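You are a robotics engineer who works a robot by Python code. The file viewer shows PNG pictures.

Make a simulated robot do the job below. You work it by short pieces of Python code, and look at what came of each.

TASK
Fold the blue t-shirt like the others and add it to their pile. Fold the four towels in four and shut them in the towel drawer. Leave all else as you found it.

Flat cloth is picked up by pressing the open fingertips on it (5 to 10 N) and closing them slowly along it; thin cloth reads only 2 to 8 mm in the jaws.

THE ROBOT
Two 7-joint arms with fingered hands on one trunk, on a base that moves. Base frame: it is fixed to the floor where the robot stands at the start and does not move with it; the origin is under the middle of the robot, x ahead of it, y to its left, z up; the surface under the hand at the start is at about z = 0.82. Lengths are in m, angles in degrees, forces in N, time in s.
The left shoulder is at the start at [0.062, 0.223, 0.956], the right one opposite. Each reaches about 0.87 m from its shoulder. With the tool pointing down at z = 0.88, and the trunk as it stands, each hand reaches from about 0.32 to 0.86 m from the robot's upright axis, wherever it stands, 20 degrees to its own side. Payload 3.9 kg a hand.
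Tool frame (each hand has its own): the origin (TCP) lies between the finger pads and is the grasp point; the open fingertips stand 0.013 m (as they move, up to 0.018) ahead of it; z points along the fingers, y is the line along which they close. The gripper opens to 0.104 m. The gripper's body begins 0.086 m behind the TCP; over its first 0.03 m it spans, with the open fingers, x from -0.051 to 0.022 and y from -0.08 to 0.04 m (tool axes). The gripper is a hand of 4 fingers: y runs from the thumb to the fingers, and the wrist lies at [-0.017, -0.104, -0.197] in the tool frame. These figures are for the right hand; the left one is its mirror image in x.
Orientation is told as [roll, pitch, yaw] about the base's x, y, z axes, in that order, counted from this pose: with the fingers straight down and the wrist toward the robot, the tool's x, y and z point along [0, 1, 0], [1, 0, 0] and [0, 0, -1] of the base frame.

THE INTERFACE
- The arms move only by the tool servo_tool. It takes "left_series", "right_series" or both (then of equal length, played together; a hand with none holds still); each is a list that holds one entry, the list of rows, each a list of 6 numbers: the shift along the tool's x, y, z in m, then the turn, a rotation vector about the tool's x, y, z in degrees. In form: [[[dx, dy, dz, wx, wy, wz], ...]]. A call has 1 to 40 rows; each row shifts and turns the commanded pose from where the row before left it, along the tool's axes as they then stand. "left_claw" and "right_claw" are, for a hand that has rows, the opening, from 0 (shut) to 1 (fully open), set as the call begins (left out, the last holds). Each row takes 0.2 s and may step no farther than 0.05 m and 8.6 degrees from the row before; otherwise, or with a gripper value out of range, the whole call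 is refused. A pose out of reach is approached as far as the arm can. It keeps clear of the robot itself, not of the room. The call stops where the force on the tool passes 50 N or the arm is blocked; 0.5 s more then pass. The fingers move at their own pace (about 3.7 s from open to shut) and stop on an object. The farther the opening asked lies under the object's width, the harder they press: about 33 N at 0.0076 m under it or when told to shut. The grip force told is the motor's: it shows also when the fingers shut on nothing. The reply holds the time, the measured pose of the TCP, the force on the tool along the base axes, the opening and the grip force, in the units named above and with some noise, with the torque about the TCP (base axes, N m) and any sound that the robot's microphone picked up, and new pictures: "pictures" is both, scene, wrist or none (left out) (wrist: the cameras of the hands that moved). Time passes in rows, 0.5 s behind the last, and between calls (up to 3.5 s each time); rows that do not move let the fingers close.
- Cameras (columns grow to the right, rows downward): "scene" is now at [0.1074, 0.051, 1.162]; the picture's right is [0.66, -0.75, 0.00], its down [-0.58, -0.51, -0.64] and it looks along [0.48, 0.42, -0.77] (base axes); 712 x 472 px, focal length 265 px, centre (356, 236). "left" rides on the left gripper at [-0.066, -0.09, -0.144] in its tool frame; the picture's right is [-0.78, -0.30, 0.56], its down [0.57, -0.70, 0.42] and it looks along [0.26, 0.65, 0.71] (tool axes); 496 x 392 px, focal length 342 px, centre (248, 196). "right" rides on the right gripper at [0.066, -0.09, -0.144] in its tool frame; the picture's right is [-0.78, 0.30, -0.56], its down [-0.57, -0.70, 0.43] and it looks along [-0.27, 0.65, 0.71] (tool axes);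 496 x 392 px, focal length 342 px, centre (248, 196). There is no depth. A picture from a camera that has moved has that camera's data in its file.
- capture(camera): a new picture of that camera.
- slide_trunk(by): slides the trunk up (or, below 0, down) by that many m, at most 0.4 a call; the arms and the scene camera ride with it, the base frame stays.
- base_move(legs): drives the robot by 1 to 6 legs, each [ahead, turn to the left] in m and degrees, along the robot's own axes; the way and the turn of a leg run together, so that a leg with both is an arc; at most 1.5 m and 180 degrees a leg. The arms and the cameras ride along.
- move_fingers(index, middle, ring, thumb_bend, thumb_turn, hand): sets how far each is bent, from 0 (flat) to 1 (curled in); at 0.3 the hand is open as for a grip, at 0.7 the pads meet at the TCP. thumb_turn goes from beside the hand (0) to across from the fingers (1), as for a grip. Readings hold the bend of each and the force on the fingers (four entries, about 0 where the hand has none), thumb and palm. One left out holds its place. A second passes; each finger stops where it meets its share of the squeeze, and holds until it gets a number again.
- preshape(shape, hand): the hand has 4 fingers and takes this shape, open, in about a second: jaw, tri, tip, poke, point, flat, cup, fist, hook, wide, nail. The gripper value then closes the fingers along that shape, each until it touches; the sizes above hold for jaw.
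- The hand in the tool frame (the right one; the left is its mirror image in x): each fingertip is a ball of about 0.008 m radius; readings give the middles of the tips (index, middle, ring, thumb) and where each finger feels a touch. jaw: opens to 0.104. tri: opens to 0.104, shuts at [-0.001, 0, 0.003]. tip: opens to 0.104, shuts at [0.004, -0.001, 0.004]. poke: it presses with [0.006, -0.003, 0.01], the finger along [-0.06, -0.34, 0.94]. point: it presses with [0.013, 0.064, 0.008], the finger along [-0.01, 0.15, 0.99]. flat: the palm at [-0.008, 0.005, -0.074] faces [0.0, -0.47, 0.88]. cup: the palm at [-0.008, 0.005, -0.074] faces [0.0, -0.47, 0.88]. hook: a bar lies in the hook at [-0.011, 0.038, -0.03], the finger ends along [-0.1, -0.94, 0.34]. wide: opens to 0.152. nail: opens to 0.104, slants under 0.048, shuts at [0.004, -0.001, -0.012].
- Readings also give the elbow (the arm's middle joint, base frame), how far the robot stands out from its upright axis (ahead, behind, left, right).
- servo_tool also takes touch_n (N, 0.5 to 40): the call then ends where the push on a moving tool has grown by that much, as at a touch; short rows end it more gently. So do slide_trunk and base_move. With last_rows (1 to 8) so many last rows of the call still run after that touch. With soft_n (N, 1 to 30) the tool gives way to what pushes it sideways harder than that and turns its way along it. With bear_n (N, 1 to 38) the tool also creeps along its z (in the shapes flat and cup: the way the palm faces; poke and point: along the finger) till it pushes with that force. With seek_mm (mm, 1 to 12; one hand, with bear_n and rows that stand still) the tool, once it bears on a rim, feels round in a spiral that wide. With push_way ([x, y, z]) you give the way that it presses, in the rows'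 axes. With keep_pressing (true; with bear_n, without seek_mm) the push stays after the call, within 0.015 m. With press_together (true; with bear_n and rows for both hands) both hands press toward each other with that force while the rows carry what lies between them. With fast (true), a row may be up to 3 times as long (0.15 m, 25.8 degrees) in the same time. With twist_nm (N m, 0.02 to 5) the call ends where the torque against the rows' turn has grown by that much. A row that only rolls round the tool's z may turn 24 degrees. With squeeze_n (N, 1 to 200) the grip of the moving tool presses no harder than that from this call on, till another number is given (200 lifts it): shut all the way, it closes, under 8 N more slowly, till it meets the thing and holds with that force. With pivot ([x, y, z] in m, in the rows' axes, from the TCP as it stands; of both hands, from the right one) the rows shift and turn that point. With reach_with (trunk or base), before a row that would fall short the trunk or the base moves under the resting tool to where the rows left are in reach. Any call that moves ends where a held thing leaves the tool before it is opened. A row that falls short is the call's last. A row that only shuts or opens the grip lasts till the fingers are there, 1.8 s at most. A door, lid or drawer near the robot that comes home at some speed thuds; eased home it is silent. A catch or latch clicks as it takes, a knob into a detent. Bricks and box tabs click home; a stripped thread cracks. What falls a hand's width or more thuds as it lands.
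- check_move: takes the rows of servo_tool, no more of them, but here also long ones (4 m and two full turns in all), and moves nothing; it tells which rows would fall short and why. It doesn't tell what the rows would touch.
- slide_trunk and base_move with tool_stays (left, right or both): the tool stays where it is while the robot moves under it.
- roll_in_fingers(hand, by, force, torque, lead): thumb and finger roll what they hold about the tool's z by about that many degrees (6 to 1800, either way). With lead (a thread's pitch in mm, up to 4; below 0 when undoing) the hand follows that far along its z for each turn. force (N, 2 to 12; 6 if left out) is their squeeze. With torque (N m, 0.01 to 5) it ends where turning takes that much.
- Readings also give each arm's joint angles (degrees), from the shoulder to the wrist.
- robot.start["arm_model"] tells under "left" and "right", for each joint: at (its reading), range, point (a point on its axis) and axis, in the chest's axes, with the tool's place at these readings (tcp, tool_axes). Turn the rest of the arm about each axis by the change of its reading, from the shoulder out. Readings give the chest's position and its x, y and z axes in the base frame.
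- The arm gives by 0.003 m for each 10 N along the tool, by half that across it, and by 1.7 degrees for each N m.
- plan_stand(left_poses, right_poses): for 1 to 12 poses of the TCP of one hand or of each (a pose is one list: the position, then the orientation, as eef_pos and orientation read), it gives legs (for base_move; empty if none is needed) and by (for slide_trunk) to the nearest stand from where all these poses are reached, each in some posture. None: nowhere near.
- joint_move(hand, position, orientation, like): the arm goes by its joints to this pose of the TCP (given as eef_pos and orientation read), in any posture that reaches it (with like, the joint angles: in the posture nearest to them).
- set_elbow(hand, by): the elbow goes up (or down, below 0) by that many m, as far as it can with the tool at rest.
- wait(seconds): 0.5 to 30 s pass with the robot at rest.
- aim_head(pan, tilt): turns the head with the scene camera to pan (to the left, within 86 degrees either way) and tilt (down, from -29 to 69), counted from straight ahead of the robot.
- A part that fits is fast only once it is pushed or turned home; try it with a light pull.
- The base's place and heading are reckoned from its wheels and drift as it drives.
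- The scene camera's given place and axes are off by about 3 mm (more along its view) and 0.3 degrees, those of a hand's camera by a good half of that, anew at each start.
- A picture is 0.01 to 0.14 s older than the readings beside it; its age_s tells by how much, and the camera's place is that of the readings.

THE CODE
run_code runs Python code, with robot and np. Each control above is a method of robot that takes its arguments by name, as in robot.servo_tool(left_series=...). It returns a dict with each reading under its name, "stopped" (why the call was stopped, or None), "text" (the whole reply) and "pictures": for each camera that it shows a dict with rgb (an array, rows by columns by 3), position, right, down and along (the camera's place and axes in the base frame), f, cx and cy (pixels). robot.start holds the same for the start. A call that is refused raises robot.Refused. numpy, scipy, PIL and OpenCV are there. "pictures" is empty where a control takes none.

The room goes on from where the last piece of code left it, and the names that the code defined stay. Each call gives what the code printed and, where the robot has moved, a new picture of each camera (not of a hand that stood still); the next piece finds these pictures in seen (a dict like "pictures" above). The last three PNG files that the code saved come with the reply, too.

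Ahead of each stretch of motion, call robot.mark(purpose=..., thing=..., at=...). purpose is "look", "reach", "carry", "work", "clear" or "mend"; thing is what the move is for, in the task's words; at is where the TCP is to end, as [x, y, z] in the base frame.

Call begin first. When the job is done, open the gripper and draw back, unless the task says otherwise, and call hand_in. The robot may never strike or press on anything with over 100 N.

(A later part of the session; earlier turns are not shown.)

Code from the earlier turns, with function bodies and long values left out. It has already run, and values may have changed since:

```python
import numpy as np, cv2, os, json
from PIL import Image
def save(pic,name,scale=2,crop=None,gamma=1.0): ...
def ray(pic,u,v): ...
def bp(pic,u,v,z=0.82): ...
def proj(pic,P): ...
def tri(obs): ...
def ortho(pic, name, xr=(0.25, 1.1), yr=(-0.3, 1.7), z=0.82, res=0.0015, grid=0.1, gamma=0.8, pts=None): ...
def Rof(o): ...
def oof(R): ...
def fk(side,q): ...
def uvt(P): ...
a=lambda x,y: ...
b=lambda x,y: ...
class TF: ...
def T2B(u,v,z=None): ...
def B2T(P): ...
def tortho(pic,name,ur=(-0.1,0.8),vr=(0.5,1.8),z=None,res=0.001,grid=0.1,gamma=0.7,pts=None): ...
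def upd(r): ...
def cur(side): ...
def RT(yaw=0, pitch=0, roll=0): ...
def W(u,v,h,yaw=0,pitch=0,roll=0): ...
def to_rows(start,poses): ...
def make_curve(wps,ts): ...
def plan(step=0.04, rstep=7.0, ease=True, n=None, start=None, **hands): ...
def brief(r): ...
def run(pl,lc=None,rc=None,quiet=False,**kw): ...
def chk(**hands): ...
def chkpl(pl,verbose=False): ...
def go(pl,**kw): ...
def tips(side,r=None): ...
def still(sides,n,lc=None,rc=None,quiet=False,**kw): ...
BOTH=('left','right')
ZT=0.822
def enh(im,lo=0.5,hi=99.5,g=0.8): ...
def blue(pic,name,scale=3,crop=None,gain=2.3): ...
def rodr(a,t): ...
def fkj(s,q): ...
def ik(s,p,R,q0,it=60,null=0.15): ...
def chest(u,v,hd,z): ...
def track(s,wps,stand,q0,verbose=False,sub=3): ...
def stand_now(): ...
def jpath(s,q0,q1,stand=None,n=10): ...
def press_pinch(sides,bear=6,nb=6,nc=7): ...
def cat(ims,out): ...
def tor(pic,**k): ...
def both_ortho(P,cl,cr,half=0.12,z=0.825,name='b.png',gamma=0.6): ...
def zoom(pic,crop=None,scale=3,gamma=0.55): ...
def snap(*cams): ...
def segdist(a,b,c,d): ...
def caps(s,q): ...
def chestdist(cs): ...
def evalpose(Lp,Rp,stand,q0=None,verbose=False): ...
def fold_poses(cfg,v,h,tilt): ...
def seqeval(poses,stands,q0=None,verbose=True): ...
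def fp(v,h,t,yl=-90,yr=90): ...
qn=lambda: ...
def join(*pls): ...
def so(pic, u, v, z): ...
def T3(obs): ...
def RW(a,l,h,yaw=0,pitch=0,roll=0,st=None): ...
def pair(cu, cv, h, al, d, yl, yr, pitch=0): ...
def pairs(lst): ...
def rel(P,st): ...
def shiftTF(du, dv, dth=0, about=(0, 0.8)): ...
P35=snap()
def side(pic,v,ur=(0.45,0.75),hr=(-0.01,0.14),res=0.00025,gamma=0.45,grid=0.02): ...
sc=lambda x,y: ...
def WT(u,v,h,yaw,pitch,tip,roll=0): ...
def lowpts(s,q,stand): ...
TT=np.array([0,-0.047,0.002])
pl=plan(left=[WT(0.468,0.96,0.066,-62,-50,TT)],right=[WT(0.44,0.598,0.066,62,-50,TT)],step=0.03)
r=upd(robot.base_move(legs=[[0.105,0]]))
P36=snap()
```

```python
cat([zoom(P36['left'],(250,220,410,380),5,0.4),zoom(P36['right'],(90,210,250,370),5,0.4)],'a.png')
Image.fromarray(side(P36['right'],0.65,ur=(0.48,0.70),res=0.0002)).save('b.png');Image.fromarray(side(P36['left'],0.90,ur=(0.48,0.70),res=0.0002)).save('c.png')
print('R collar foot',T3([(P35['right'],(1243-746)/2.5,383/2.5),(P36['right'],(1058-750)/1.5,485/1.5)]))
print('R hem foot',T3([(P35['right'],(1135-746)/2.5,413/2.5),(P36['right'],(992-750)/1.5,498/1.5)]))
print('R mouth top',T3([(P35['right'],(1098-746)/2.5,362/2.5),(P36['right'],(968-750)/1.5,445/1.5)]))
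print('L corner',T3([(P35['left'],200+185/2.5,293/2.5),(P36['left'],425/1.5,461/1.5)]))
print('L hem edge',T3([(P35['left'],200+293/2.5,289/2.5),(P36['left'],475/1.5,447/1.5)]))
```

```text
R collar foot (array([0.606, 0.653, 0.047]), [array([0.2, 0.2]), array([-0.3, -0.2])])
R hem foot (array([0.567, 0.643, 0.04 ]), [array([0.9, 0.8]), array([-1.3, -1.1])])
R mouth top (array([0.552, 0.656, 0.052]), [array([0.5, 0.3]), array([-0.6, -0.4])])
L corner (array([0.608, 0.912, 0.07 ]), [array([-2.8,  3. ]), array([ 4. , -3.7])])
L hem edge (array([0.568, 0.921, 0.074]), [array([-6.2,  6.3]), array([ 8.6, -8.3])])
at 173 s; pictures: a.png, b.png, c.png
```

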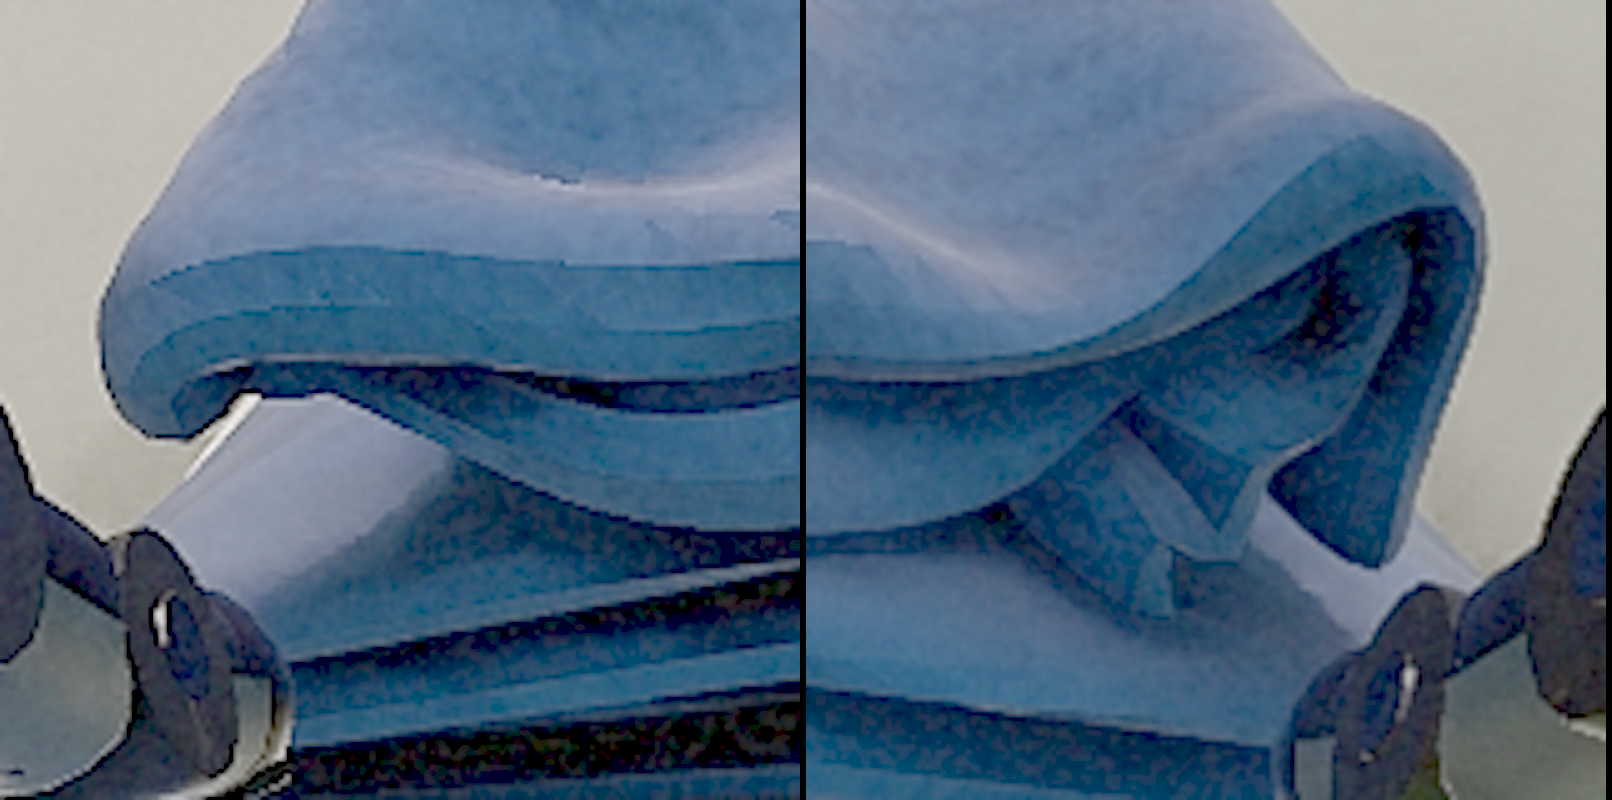

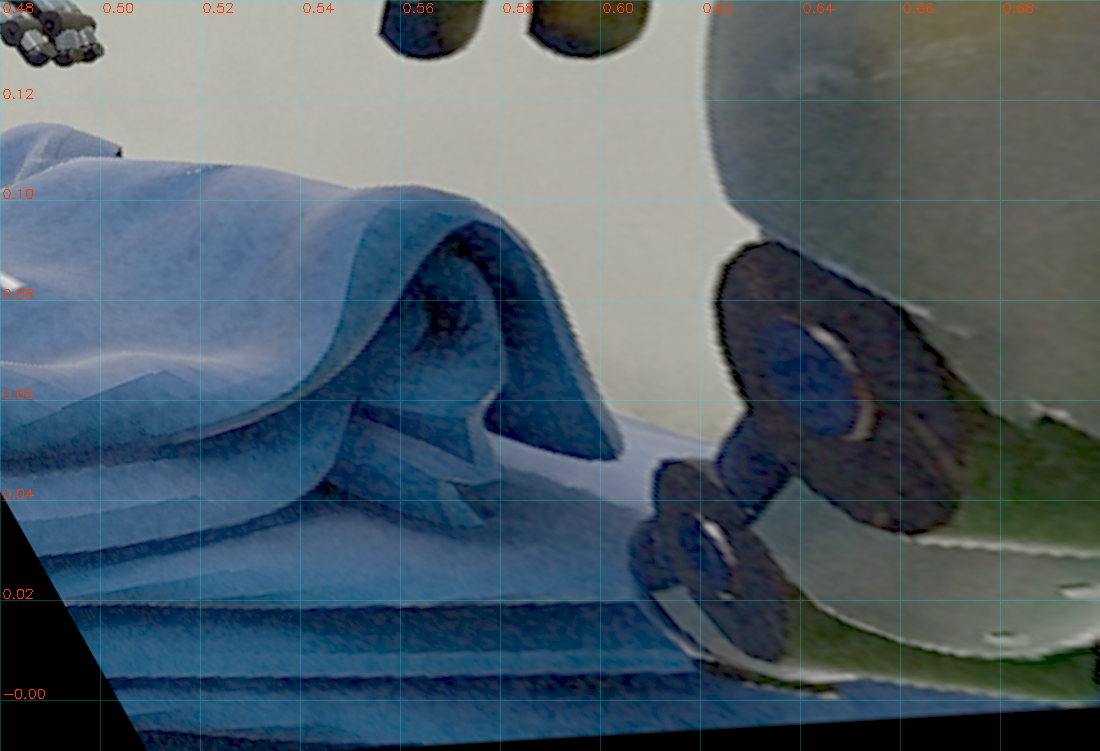

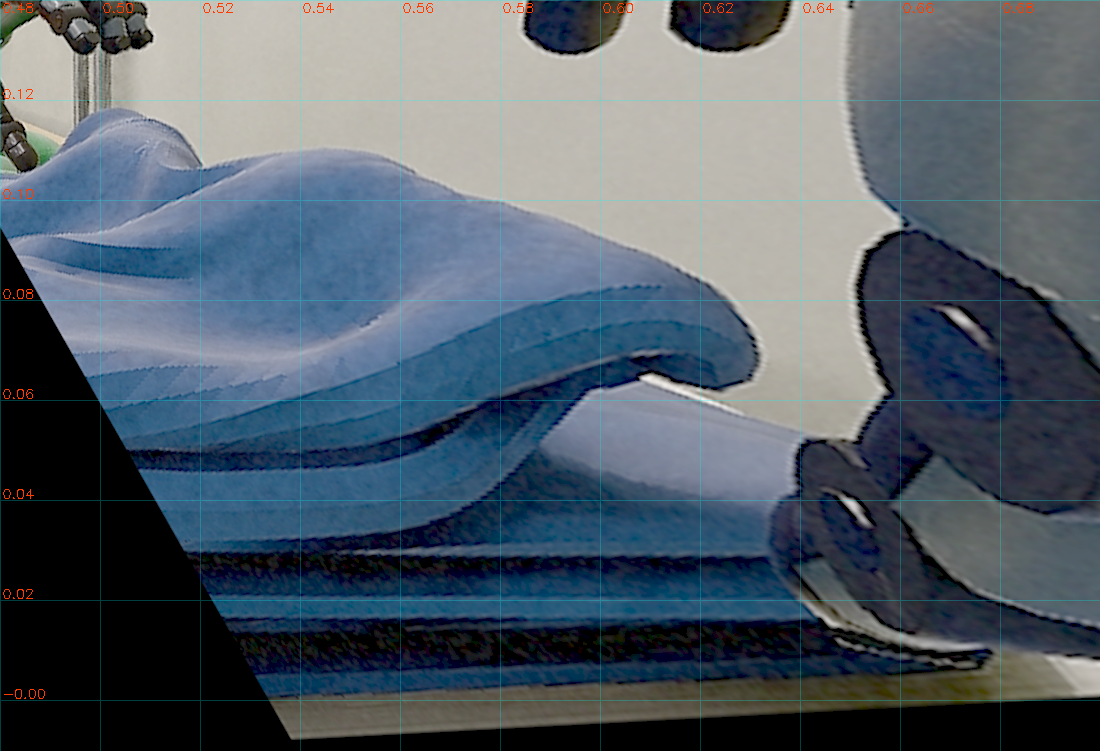

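```python
TT=np.array([0.0008,-0.048,0.0034])
L=[WT(0.598,0.942,0.052,-80,-50,TT),WT(0.597,0.905,0.047,-82,-50,TT),WT(0.58,0.86,0.05,-82,-50,TT)]
Rr=[WT(0.549,0.612,0.052,78,-50,TT),WT(0.549,0.645,0.047,80,-50,TT),WT(0.548,0.688,0.05,80,-50,TT)]
pl=plan(left=L,right=Rr,step=0.012,rstep=5)
r=go(pl)
P37=snap()
cat([zoom(P37['left'],None,1.5,0.45),zoom(P37['right'],None,1.5,0.45)],'b.png')
cat([zoom(P37['scene'],(240,130,440,280),6,0.45)],'a.png')
```

```text
t=176.2 stopped=None
 L uvh=[0.5821 0.8319 0.0901] rpy=[  0.  -50.  -81.8] F=[0.3, 0.7, -0.1] w=0.0783 g=0.0 ff=[0.0, 0.1, 0.1, 0.0, 0.0, 0.1] q=[ 36  28 -10  61 118 -75 -84] elb=[0.22 1.07 1.01]
 R uvh=[0.5527 0.7157 0.0902] rpy=[ -0.1 -50.1  80.1] F=[-0.9, -0.7, 0.4] w=0.0786 g=0.0 ff=[0.0, 0.0, 0.1, 0.0, 0.0, 0.0] q=[ 32  17  -8  73 104 -71 -77] elb=[0.18 0.46 0.98]
 base uv=[-0.063  0.751] hd=-1.9 chest z=1.199
  | left joints allow a turn about the tool's z of: [30.0, -50.0]
  | right joints allow a turn about the tool's z of: [140.0, -110.0]
at 176 s; pictures: scene, right, left, b.png, a.png
```

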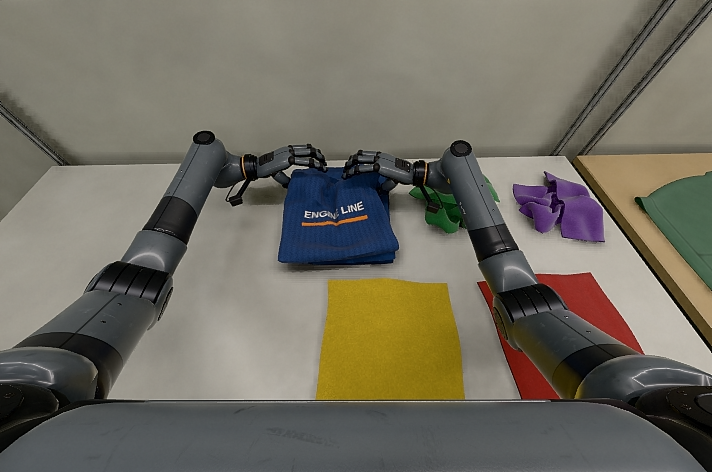

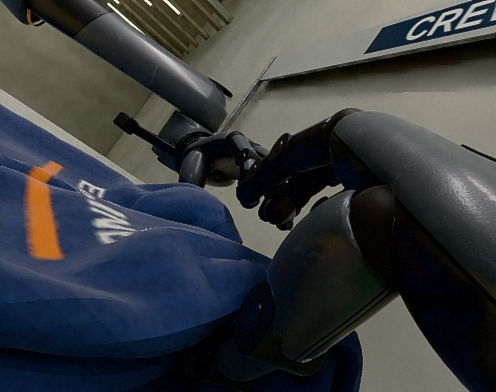

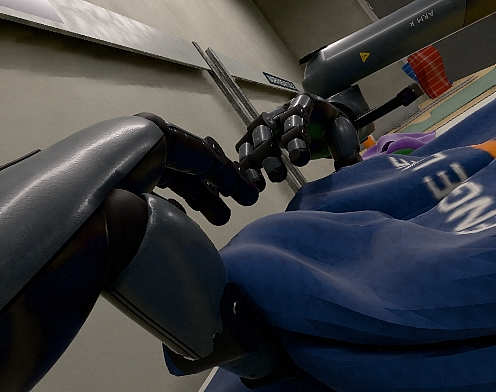

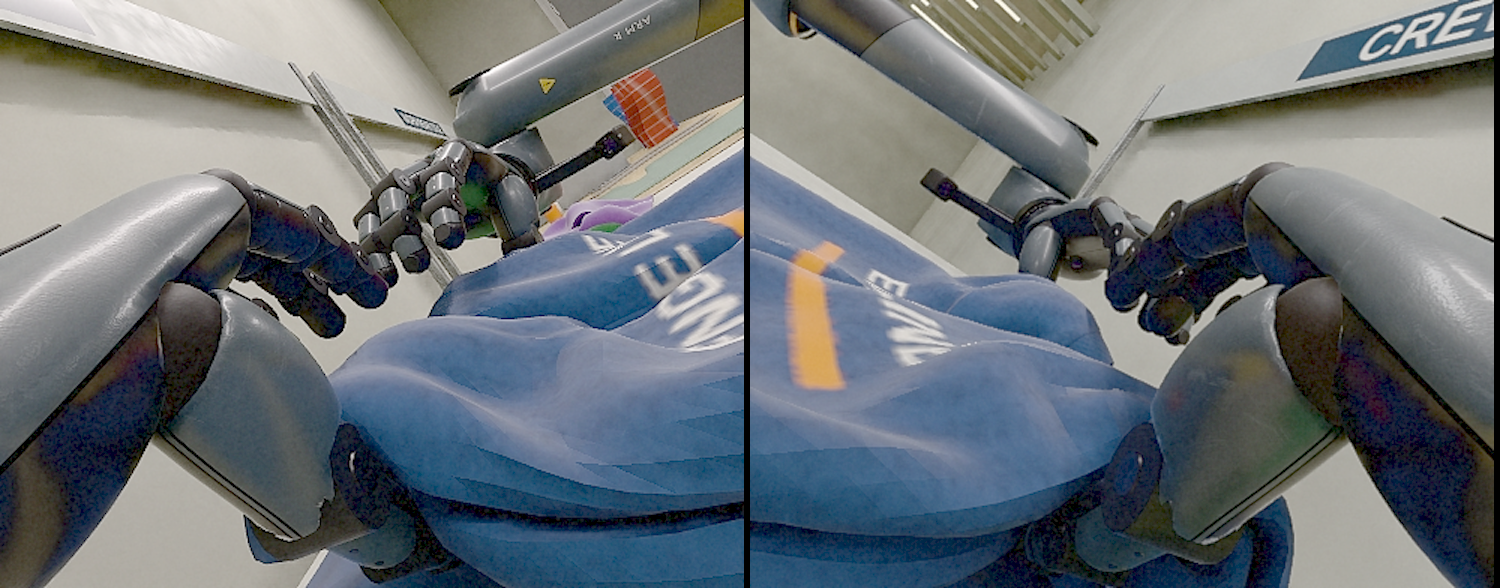

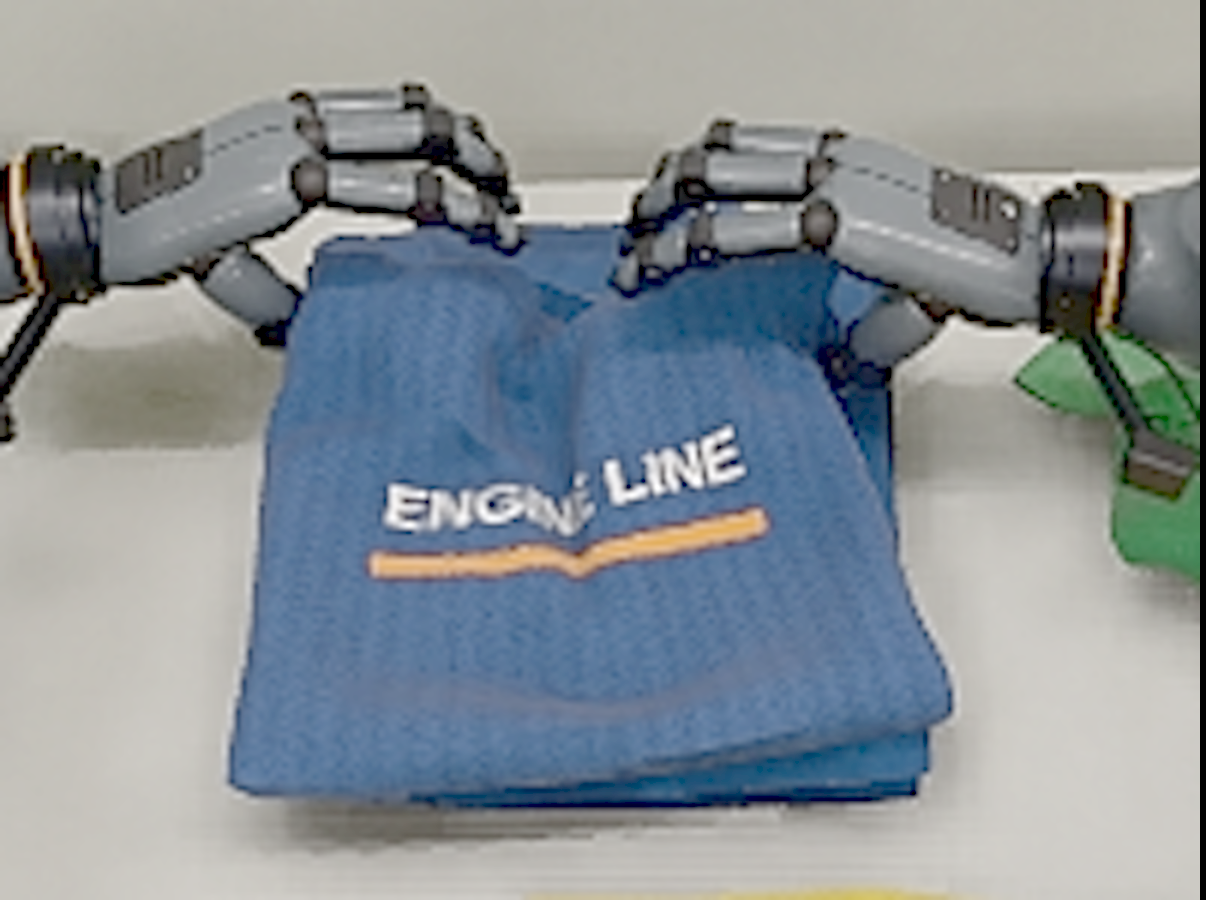

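```python
L=[WT(0.622,0.862,0.055,-73,-50,TT),WT(0.675,0.872,0.056,-62,-50,TT),WT(0.698,0.92,0.056,-55,-50,TT),WT(0.69,0.965,0.062,-52,-50,TT)]
Rr=[WT(0.605,0.686,0.055,73,-50,TT),WT(0.665,0.675,0.056,62,-50,TT),WT(0.69,0.63,0.056,55,-50,TT),WT(0.685,0.585,0.07,52,-50,TT)]
pl=plan(left=L,right=Rr,step=0.012,rstep=5)
r=go(pl)
P38=snap()
cat([zoom(P38['left'],None,1.5,0.45),zoom(P38['right'],None,1.5,0.45)],'b.png')
cat([zoom(P38['scene'],(240,130,440,280),6,0.45)],'a.png')
```

```text
t=181.6 stopped=None
 L uvh=[0.707  0.9423 0.1015] rpy=[  0.3 -50.2 -52.3] F=[0.2, 0.3, -0.1] w=0.0786 g=0.0 ff=[0.0, 0.1, 0.0, 0.1, 0.1, 0.0] q=[ 44  30  -3  46 114 -57 -86] elb=[0.25 1.08 1.05]
 R uvh=[0.7026 0.6067 0.1085] rpy=[  0.1 -49.8  52. ] F=[-0.4, -0.8, -0.2] w=0.0792 g=0.0 ff=[0.0, 0.0, 0.0, 0.0, 0.1, 0.0] q=[ 45  20   0  50 101 -54 -81] elb=[0.24 0.45 1.03]
 base uv=[-0.063  0.751] hd=-1.9 chest z=1.198
  | left joints allow a turn about the tool's z of: [10.0, -30.0]
  | right joints allow a turn about the tool's z of: [30.0, -10.0]
at 182 s; pictures: scene, right, left, b.png, a.png
```

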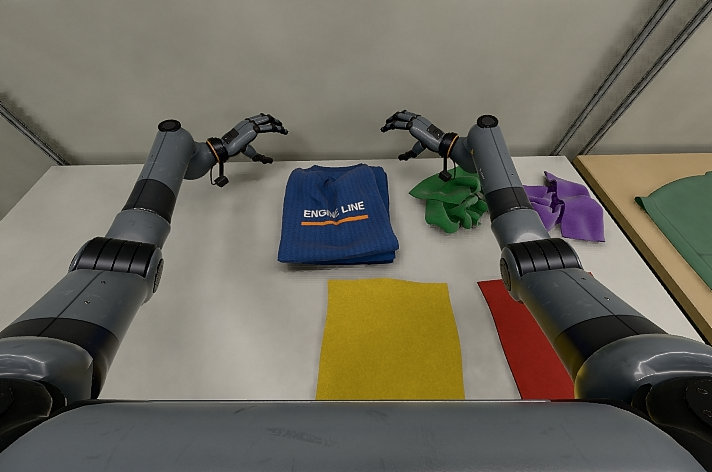

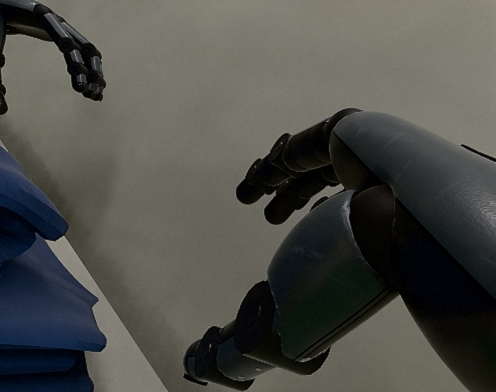

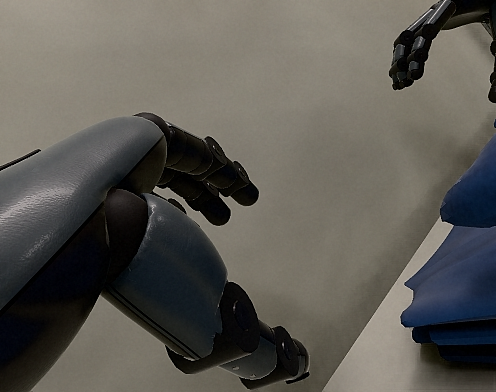

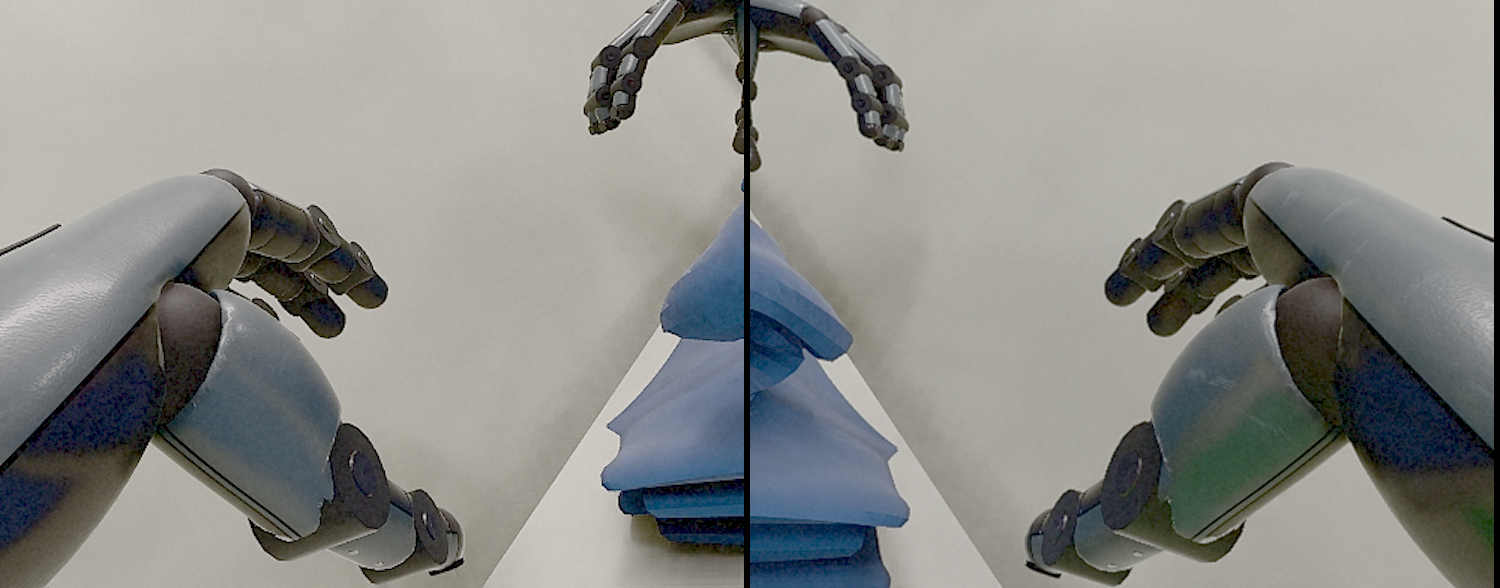

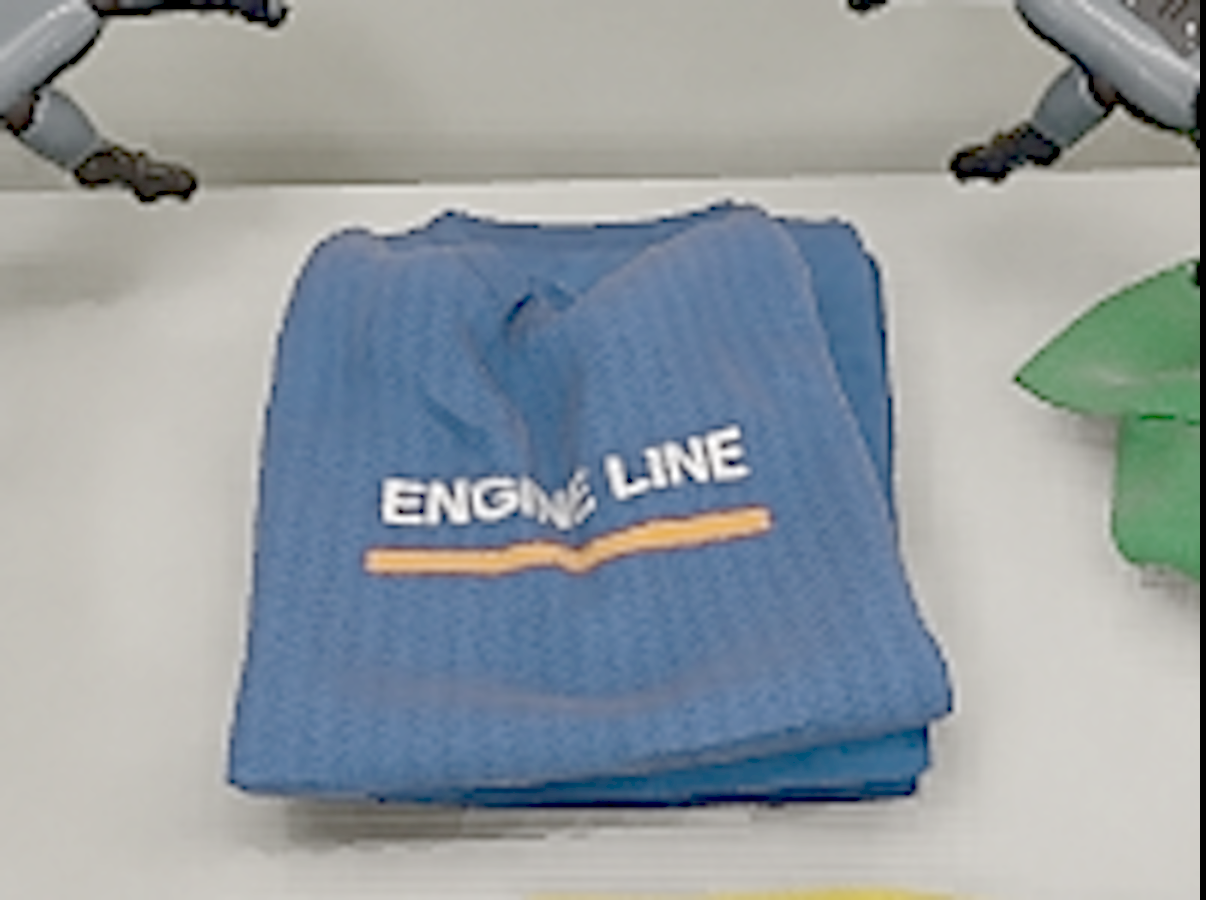

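```python
robot.mark(purpose="mend",thing="folded blue t-shirt (collar end tucked under)",at=list(WT(0.59,0.62,0.056,70,-50,TT)[0]))
pl=plan(left=[WT(0.605,0.955,0.058,-68,-50,TT)],right=[WT(0.59,0.61,0.06,68,-50,TT)],step=0.02,rstep=5)
r=go(pl)
P39=snap()
cat([zoom(P39['left'],(250,130,496,392),3,0.4),zoom(P39['right'],(0,130,246,392),3,0.4)],'a.png')
Image.fromarray(side(P39['right'],0.675,ur=(0.48,0.70),res=0.0002)).save('b.png');Image.fromarray(side(P39['left'],0.89,ur=(0.48,0.70),res=0.0002)).save('c.png')
```

```text
t=183.6 stopped=None
 L uvh=[0.6152 0.9286 0.0965] rpy=[  0.  -49.9 -68.2] F=[0.0, 0.3, 0.1] w=0.0786 g=0.0 ff=[0.0, 0.0, 0.1, 0.0, 0.1, 0.0] q=[ 33  35  -4  61 119 -70 -83] elb=[0.2  1.11 1.02]
 R uvh=[0.6016 0.6363 0.0987] rpy=[ -0.4 -50.   68.2] F=[-0.4, -0.4, 0.0] w=0.0792 g=0.1 ff=[0.0, 0.0, 0.0, 0.1, 0.0, 0.1] q=[ 32  21  -2  70 104 -67 -77] elb=[0.18 0.43 0.99]
 base uv=[-0.063  0.751] hd=-1.9 chest z=1.199
  | left joints allow a turn about the tool's z of: [30.0, -50.0]
  | right joints allow a turn about the tool's z of: [240.0, -50.0]
at 184 s; pictures: scene, right, left, a.png, b.png, c.png
```

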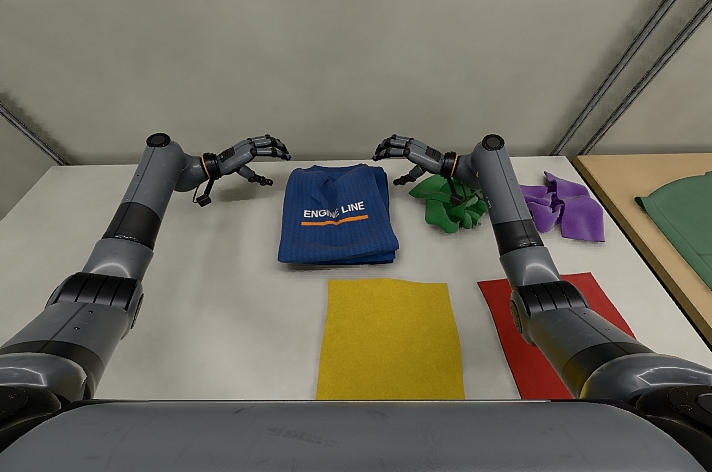

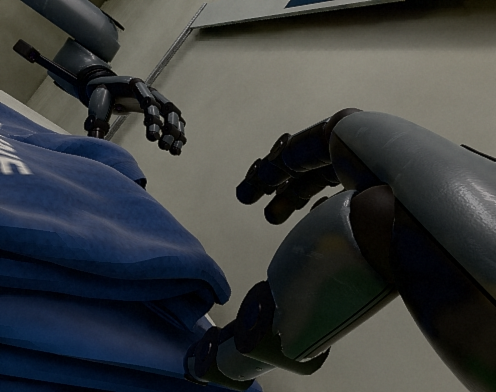

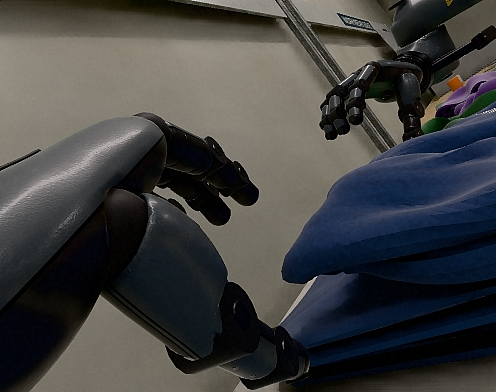

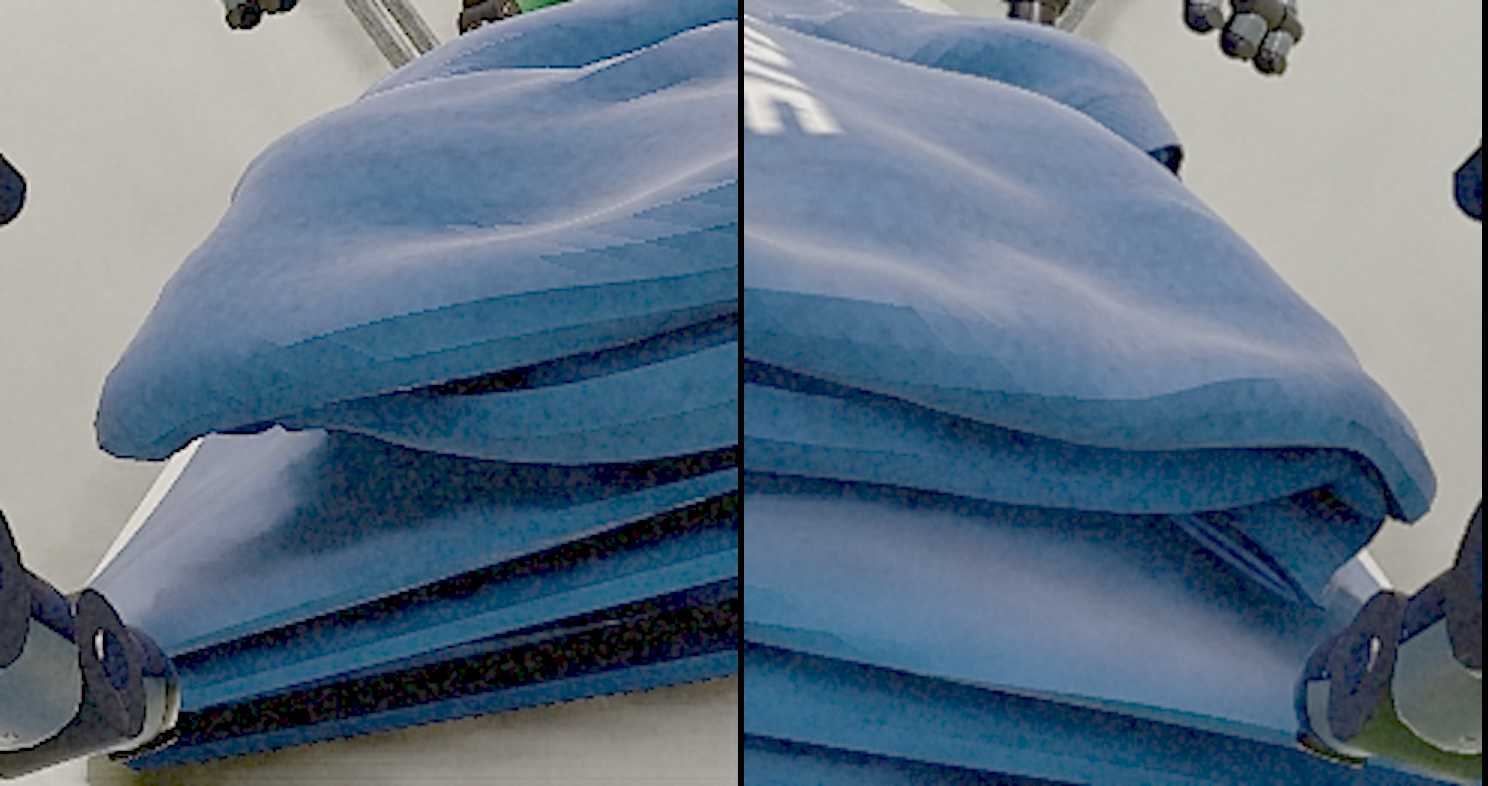

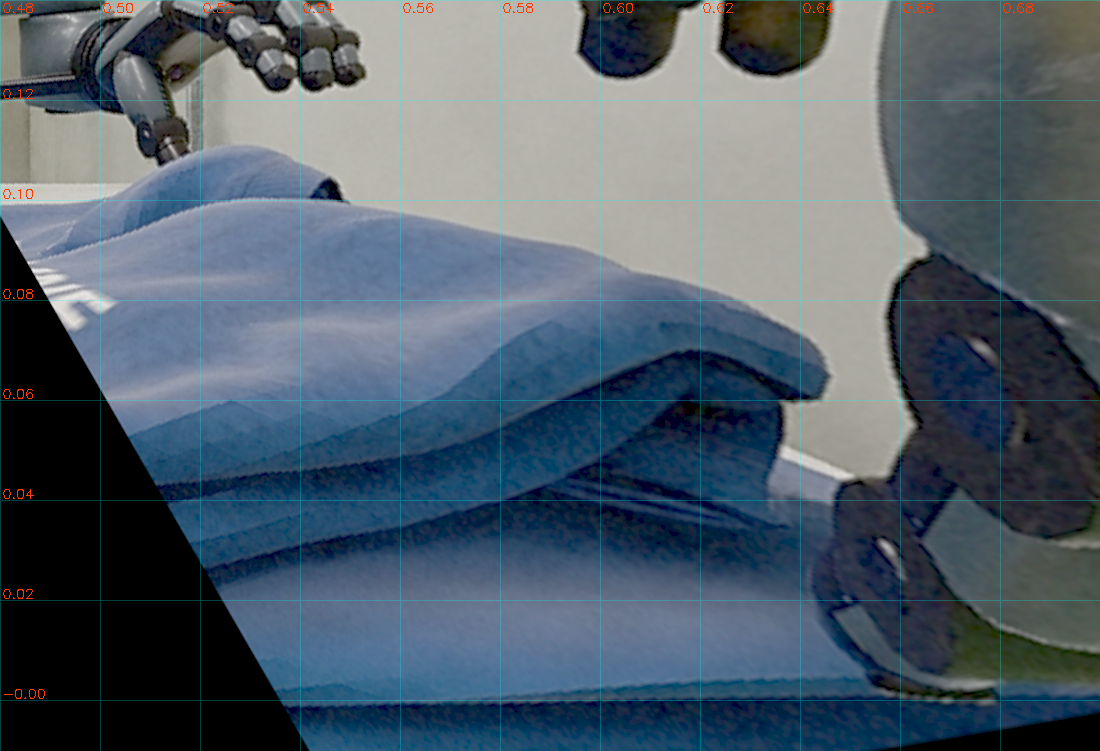

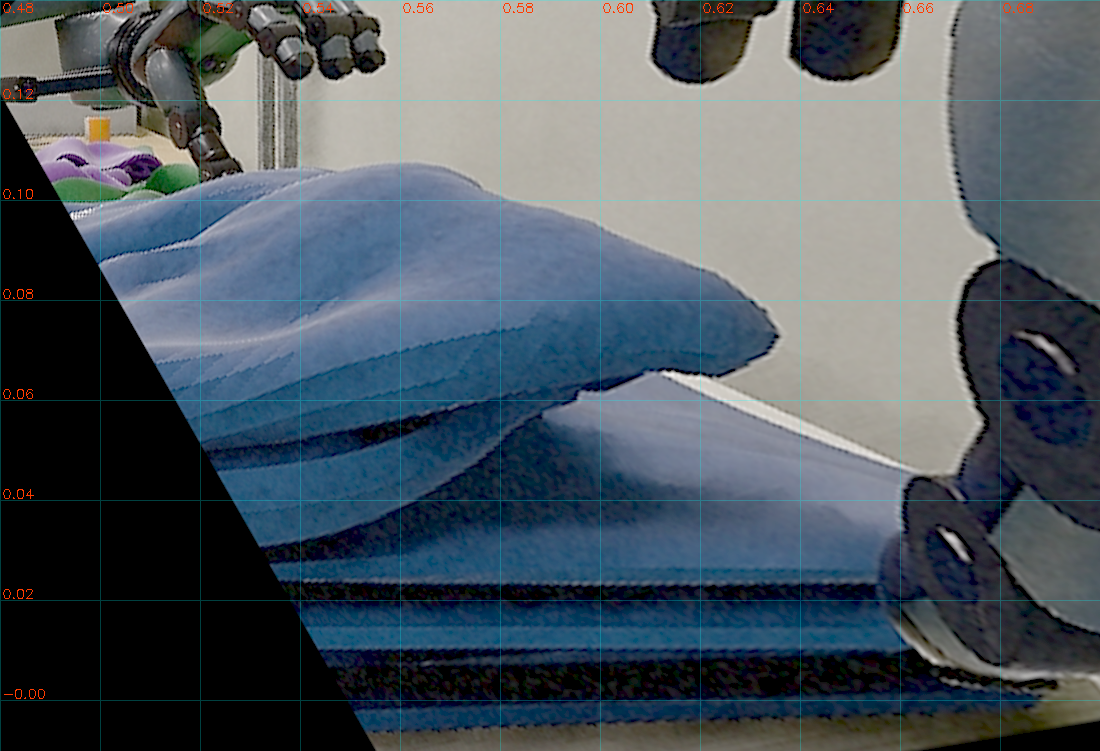

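```python
print('R collar corner',T3([(P38['right'],60,239),(P39['right'],224,304)]))
print('R hem corner',T3([(P38['right'],37,236),(P39['right'],213,303)]))
print('L corner',T3([(P38['left'],442,220),(P39['left'],284,281)]))
cat([tor(P39['scene'],ur=(0.33,0.73),vr=(0.58,0.98),res=0.0006,grid=0.02,z=ZT+h,gamma=0.45) for h in (0.04,0.07)],'a.png')
cat([zoom(P38['left'],(376,110,496,370),3.5,0.4),zoom(P38['right'],(0,110,120,370),3.5,0.4)],'b.png')
```

```text
R collar corner (array([0.664, 0.695, 0.054]), [array([-0.1,  0.1]), array([ 0.1, -0.2])])
R hem corner (array([0.648, 0.689, 0.054]), [array([-0.2,  1. ]), array([ 0.2, -0.8])])
L corner (array([0.64 , 0.885, 0.07 ]), [array([0. , 0.1]), array([ 0. , -0.1])])
at 184 s; pictures: a.png, b.png
```

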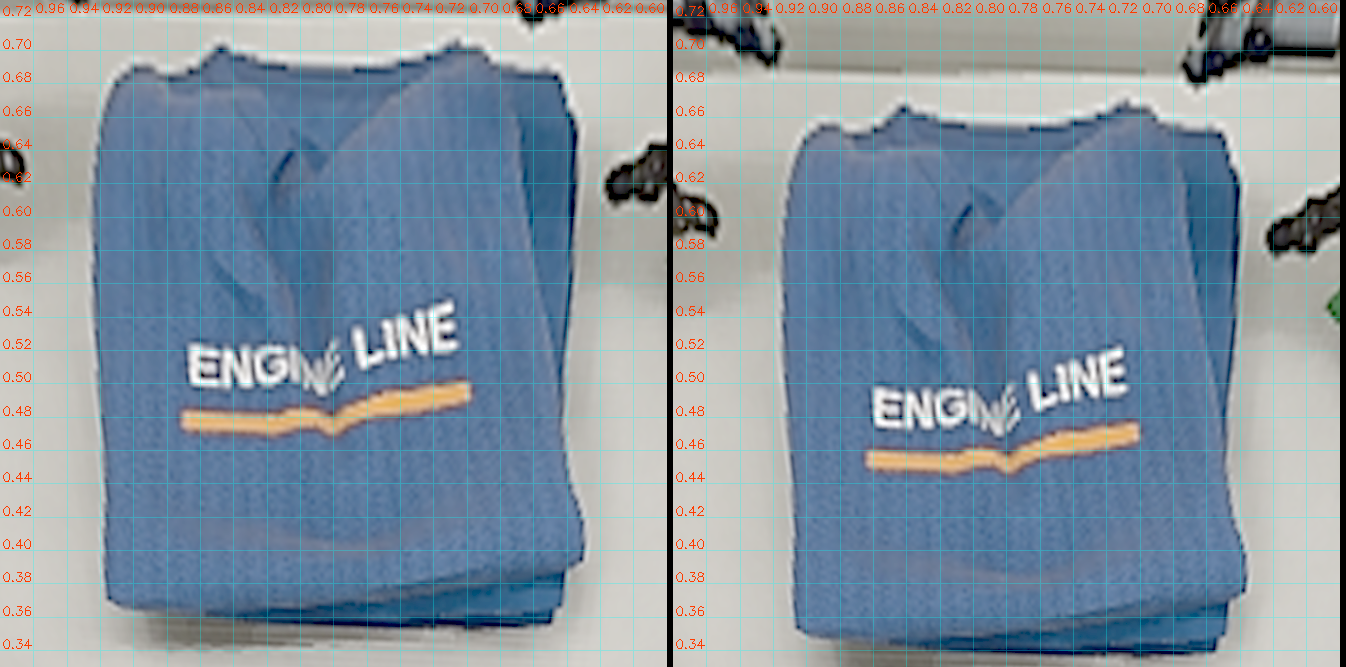

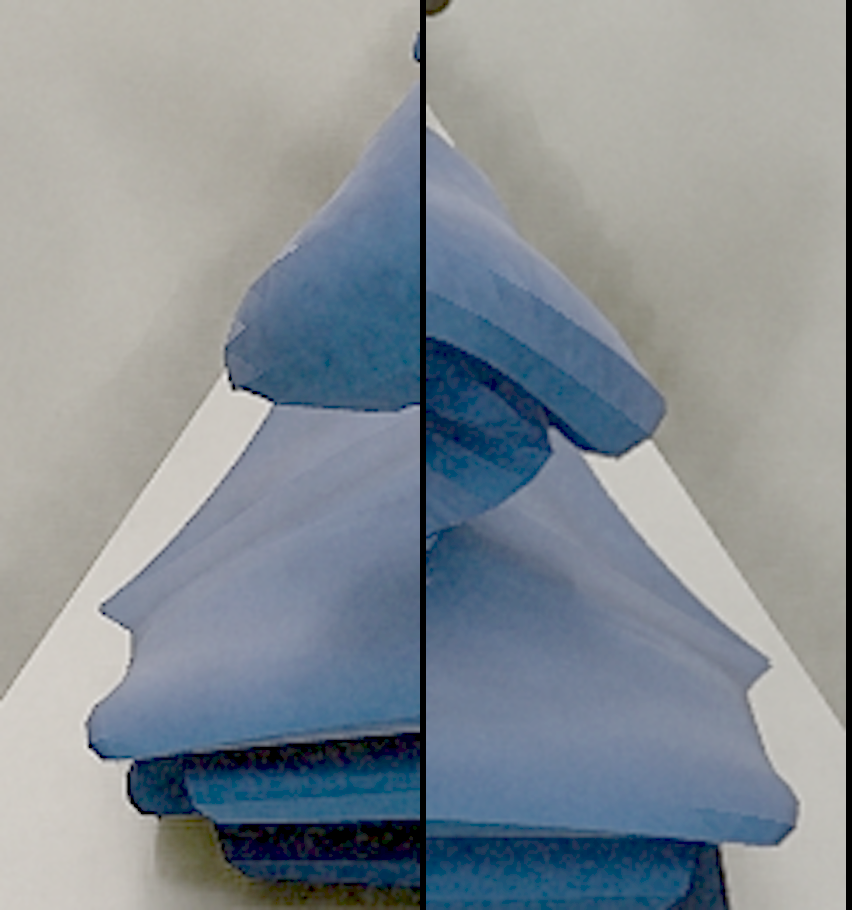

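```python
robot.mark(purpose="mend",thing="folded blue t-shirt (stretch the collar end flat)",at=list(T2B(0.625,0.72,ZT+0.06)))
TT=np.array([0.0008,-0.042,0.0034])
L=[WT(0.603,0.92,0.05,-72,-50,TT),WT(0.603,0.853,0.052,-72,-50,TT)]
Rr=[WT(0.605,0.655,0.05,72,-50,TT),WT(0.614,0.712,0.05,72,-50,TT)]
pl=plan(left=L,right=Rr,step=0.014,rstep=5)
r=go(pl,lc=0.64,rc=0.64)
T2=np.array([0.0008,-0.012,0.003])
pl=plan(left=[WT(0.604,0.853,0.058,-72,-50,T2)],right=[WT(0.615,0.712,0.054,72,-50,T2)],n=11,ease=False)
pl={s:pl[s]+[pl[s][-1]]*3 for s in pl}
r=go(pl,lc=0,rc=0)
print(r['left_fingertips'],r['right_fingertips'])
P40=snap()
cat([zoom(P40['left'],None,1.5,0.45),zoom(P40['right'],None,1.5,0.45)],'b.png')
cat([zoom(P40['scene'],(240,130,440,280),6,0.45)],'a.png')
```

```text
t=186.2 stopped=None
 L uvh=[0.6089 0.8289 0.087 ] rpy=[ -0.1 -49.9 -71.8] F=[-0.1, 0.9, -0.3] w=0.0669 g=0.0 ff=[0.0, 0.1, 0.0, 0.0, 0.0, 0.1] q=[ 34  27  -9  66 114 -64 -81] elb=[0.21 1.07 1.  ]
 R uvh=[0.6223 0.735  0.0851] rpy=[  0.2 -50.1  71.8] F=[-1.0, -0.8, 0.3] w=0.0678 g=0.1 ff=[0.1, 0.0, 0.0, 0.0, 0.0, 0.0] q=[ 42  12  -6  55 101 -64 -83] elb=[0.22 0.49 1.01]
 base uv=[-0.063  0.751] hd=-1.9 chest z=1.199
  | left joints allow a turn about the tool's z of: [40.0, -40.0]
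  | right joints allow a turn about the tool's z of: [100.0, -20.0]
t=189.5 stopped=None
 L uvh=[0.6051 0.8484 0.069 ] rpy=[ -0.1 -50.  -72.3] F=[-0.1, 0.1, 0.6] w=0.0000 g=32.9 ff=[0.0, 0.0, 0.0, 0.0, 0.0, 0.0] q=[ 34  28  -9  61 116 -67 -85] elb=[0.21 1.07 1.01]
 R uvh=[0.6177 0.7165 0.0654] rpy=[  0.2 -50.2  71.8] F=[-3.3, -9.5, -1.3] w=0.0000 g=32.9 ff=[0.0, 0.1, 0.0, 0.0, 0.0, 0.0] q=[ 42  12  -4  52 102 -67 -86] elb=[0.22 0.49 1.01]
 base uv=[-0.063  0.751] hd=-1.9 chest z=1.199
  | left joints allow a turn about the tool's z of: [30.0, -40.0]
  | right joints allow a turn about the tool's z of: [40.0, -10.0]
[[-0.0074, 0.0033, 0.004], [0.0108, 0.0032, 0.0042], [0.0293, 0.0001, -0.0005], [0.0022, -0.0102, 0.0033]] [[0.0079, 0.0058, 0.0044], [-0.0115, 0.0056, 0.0049], [-0.0299, 0.0015, 0.0015], [-0.0011, -0.0141, 0.0024]]
at 190 s; pictures: scene, right, left, b.png, a.png
```

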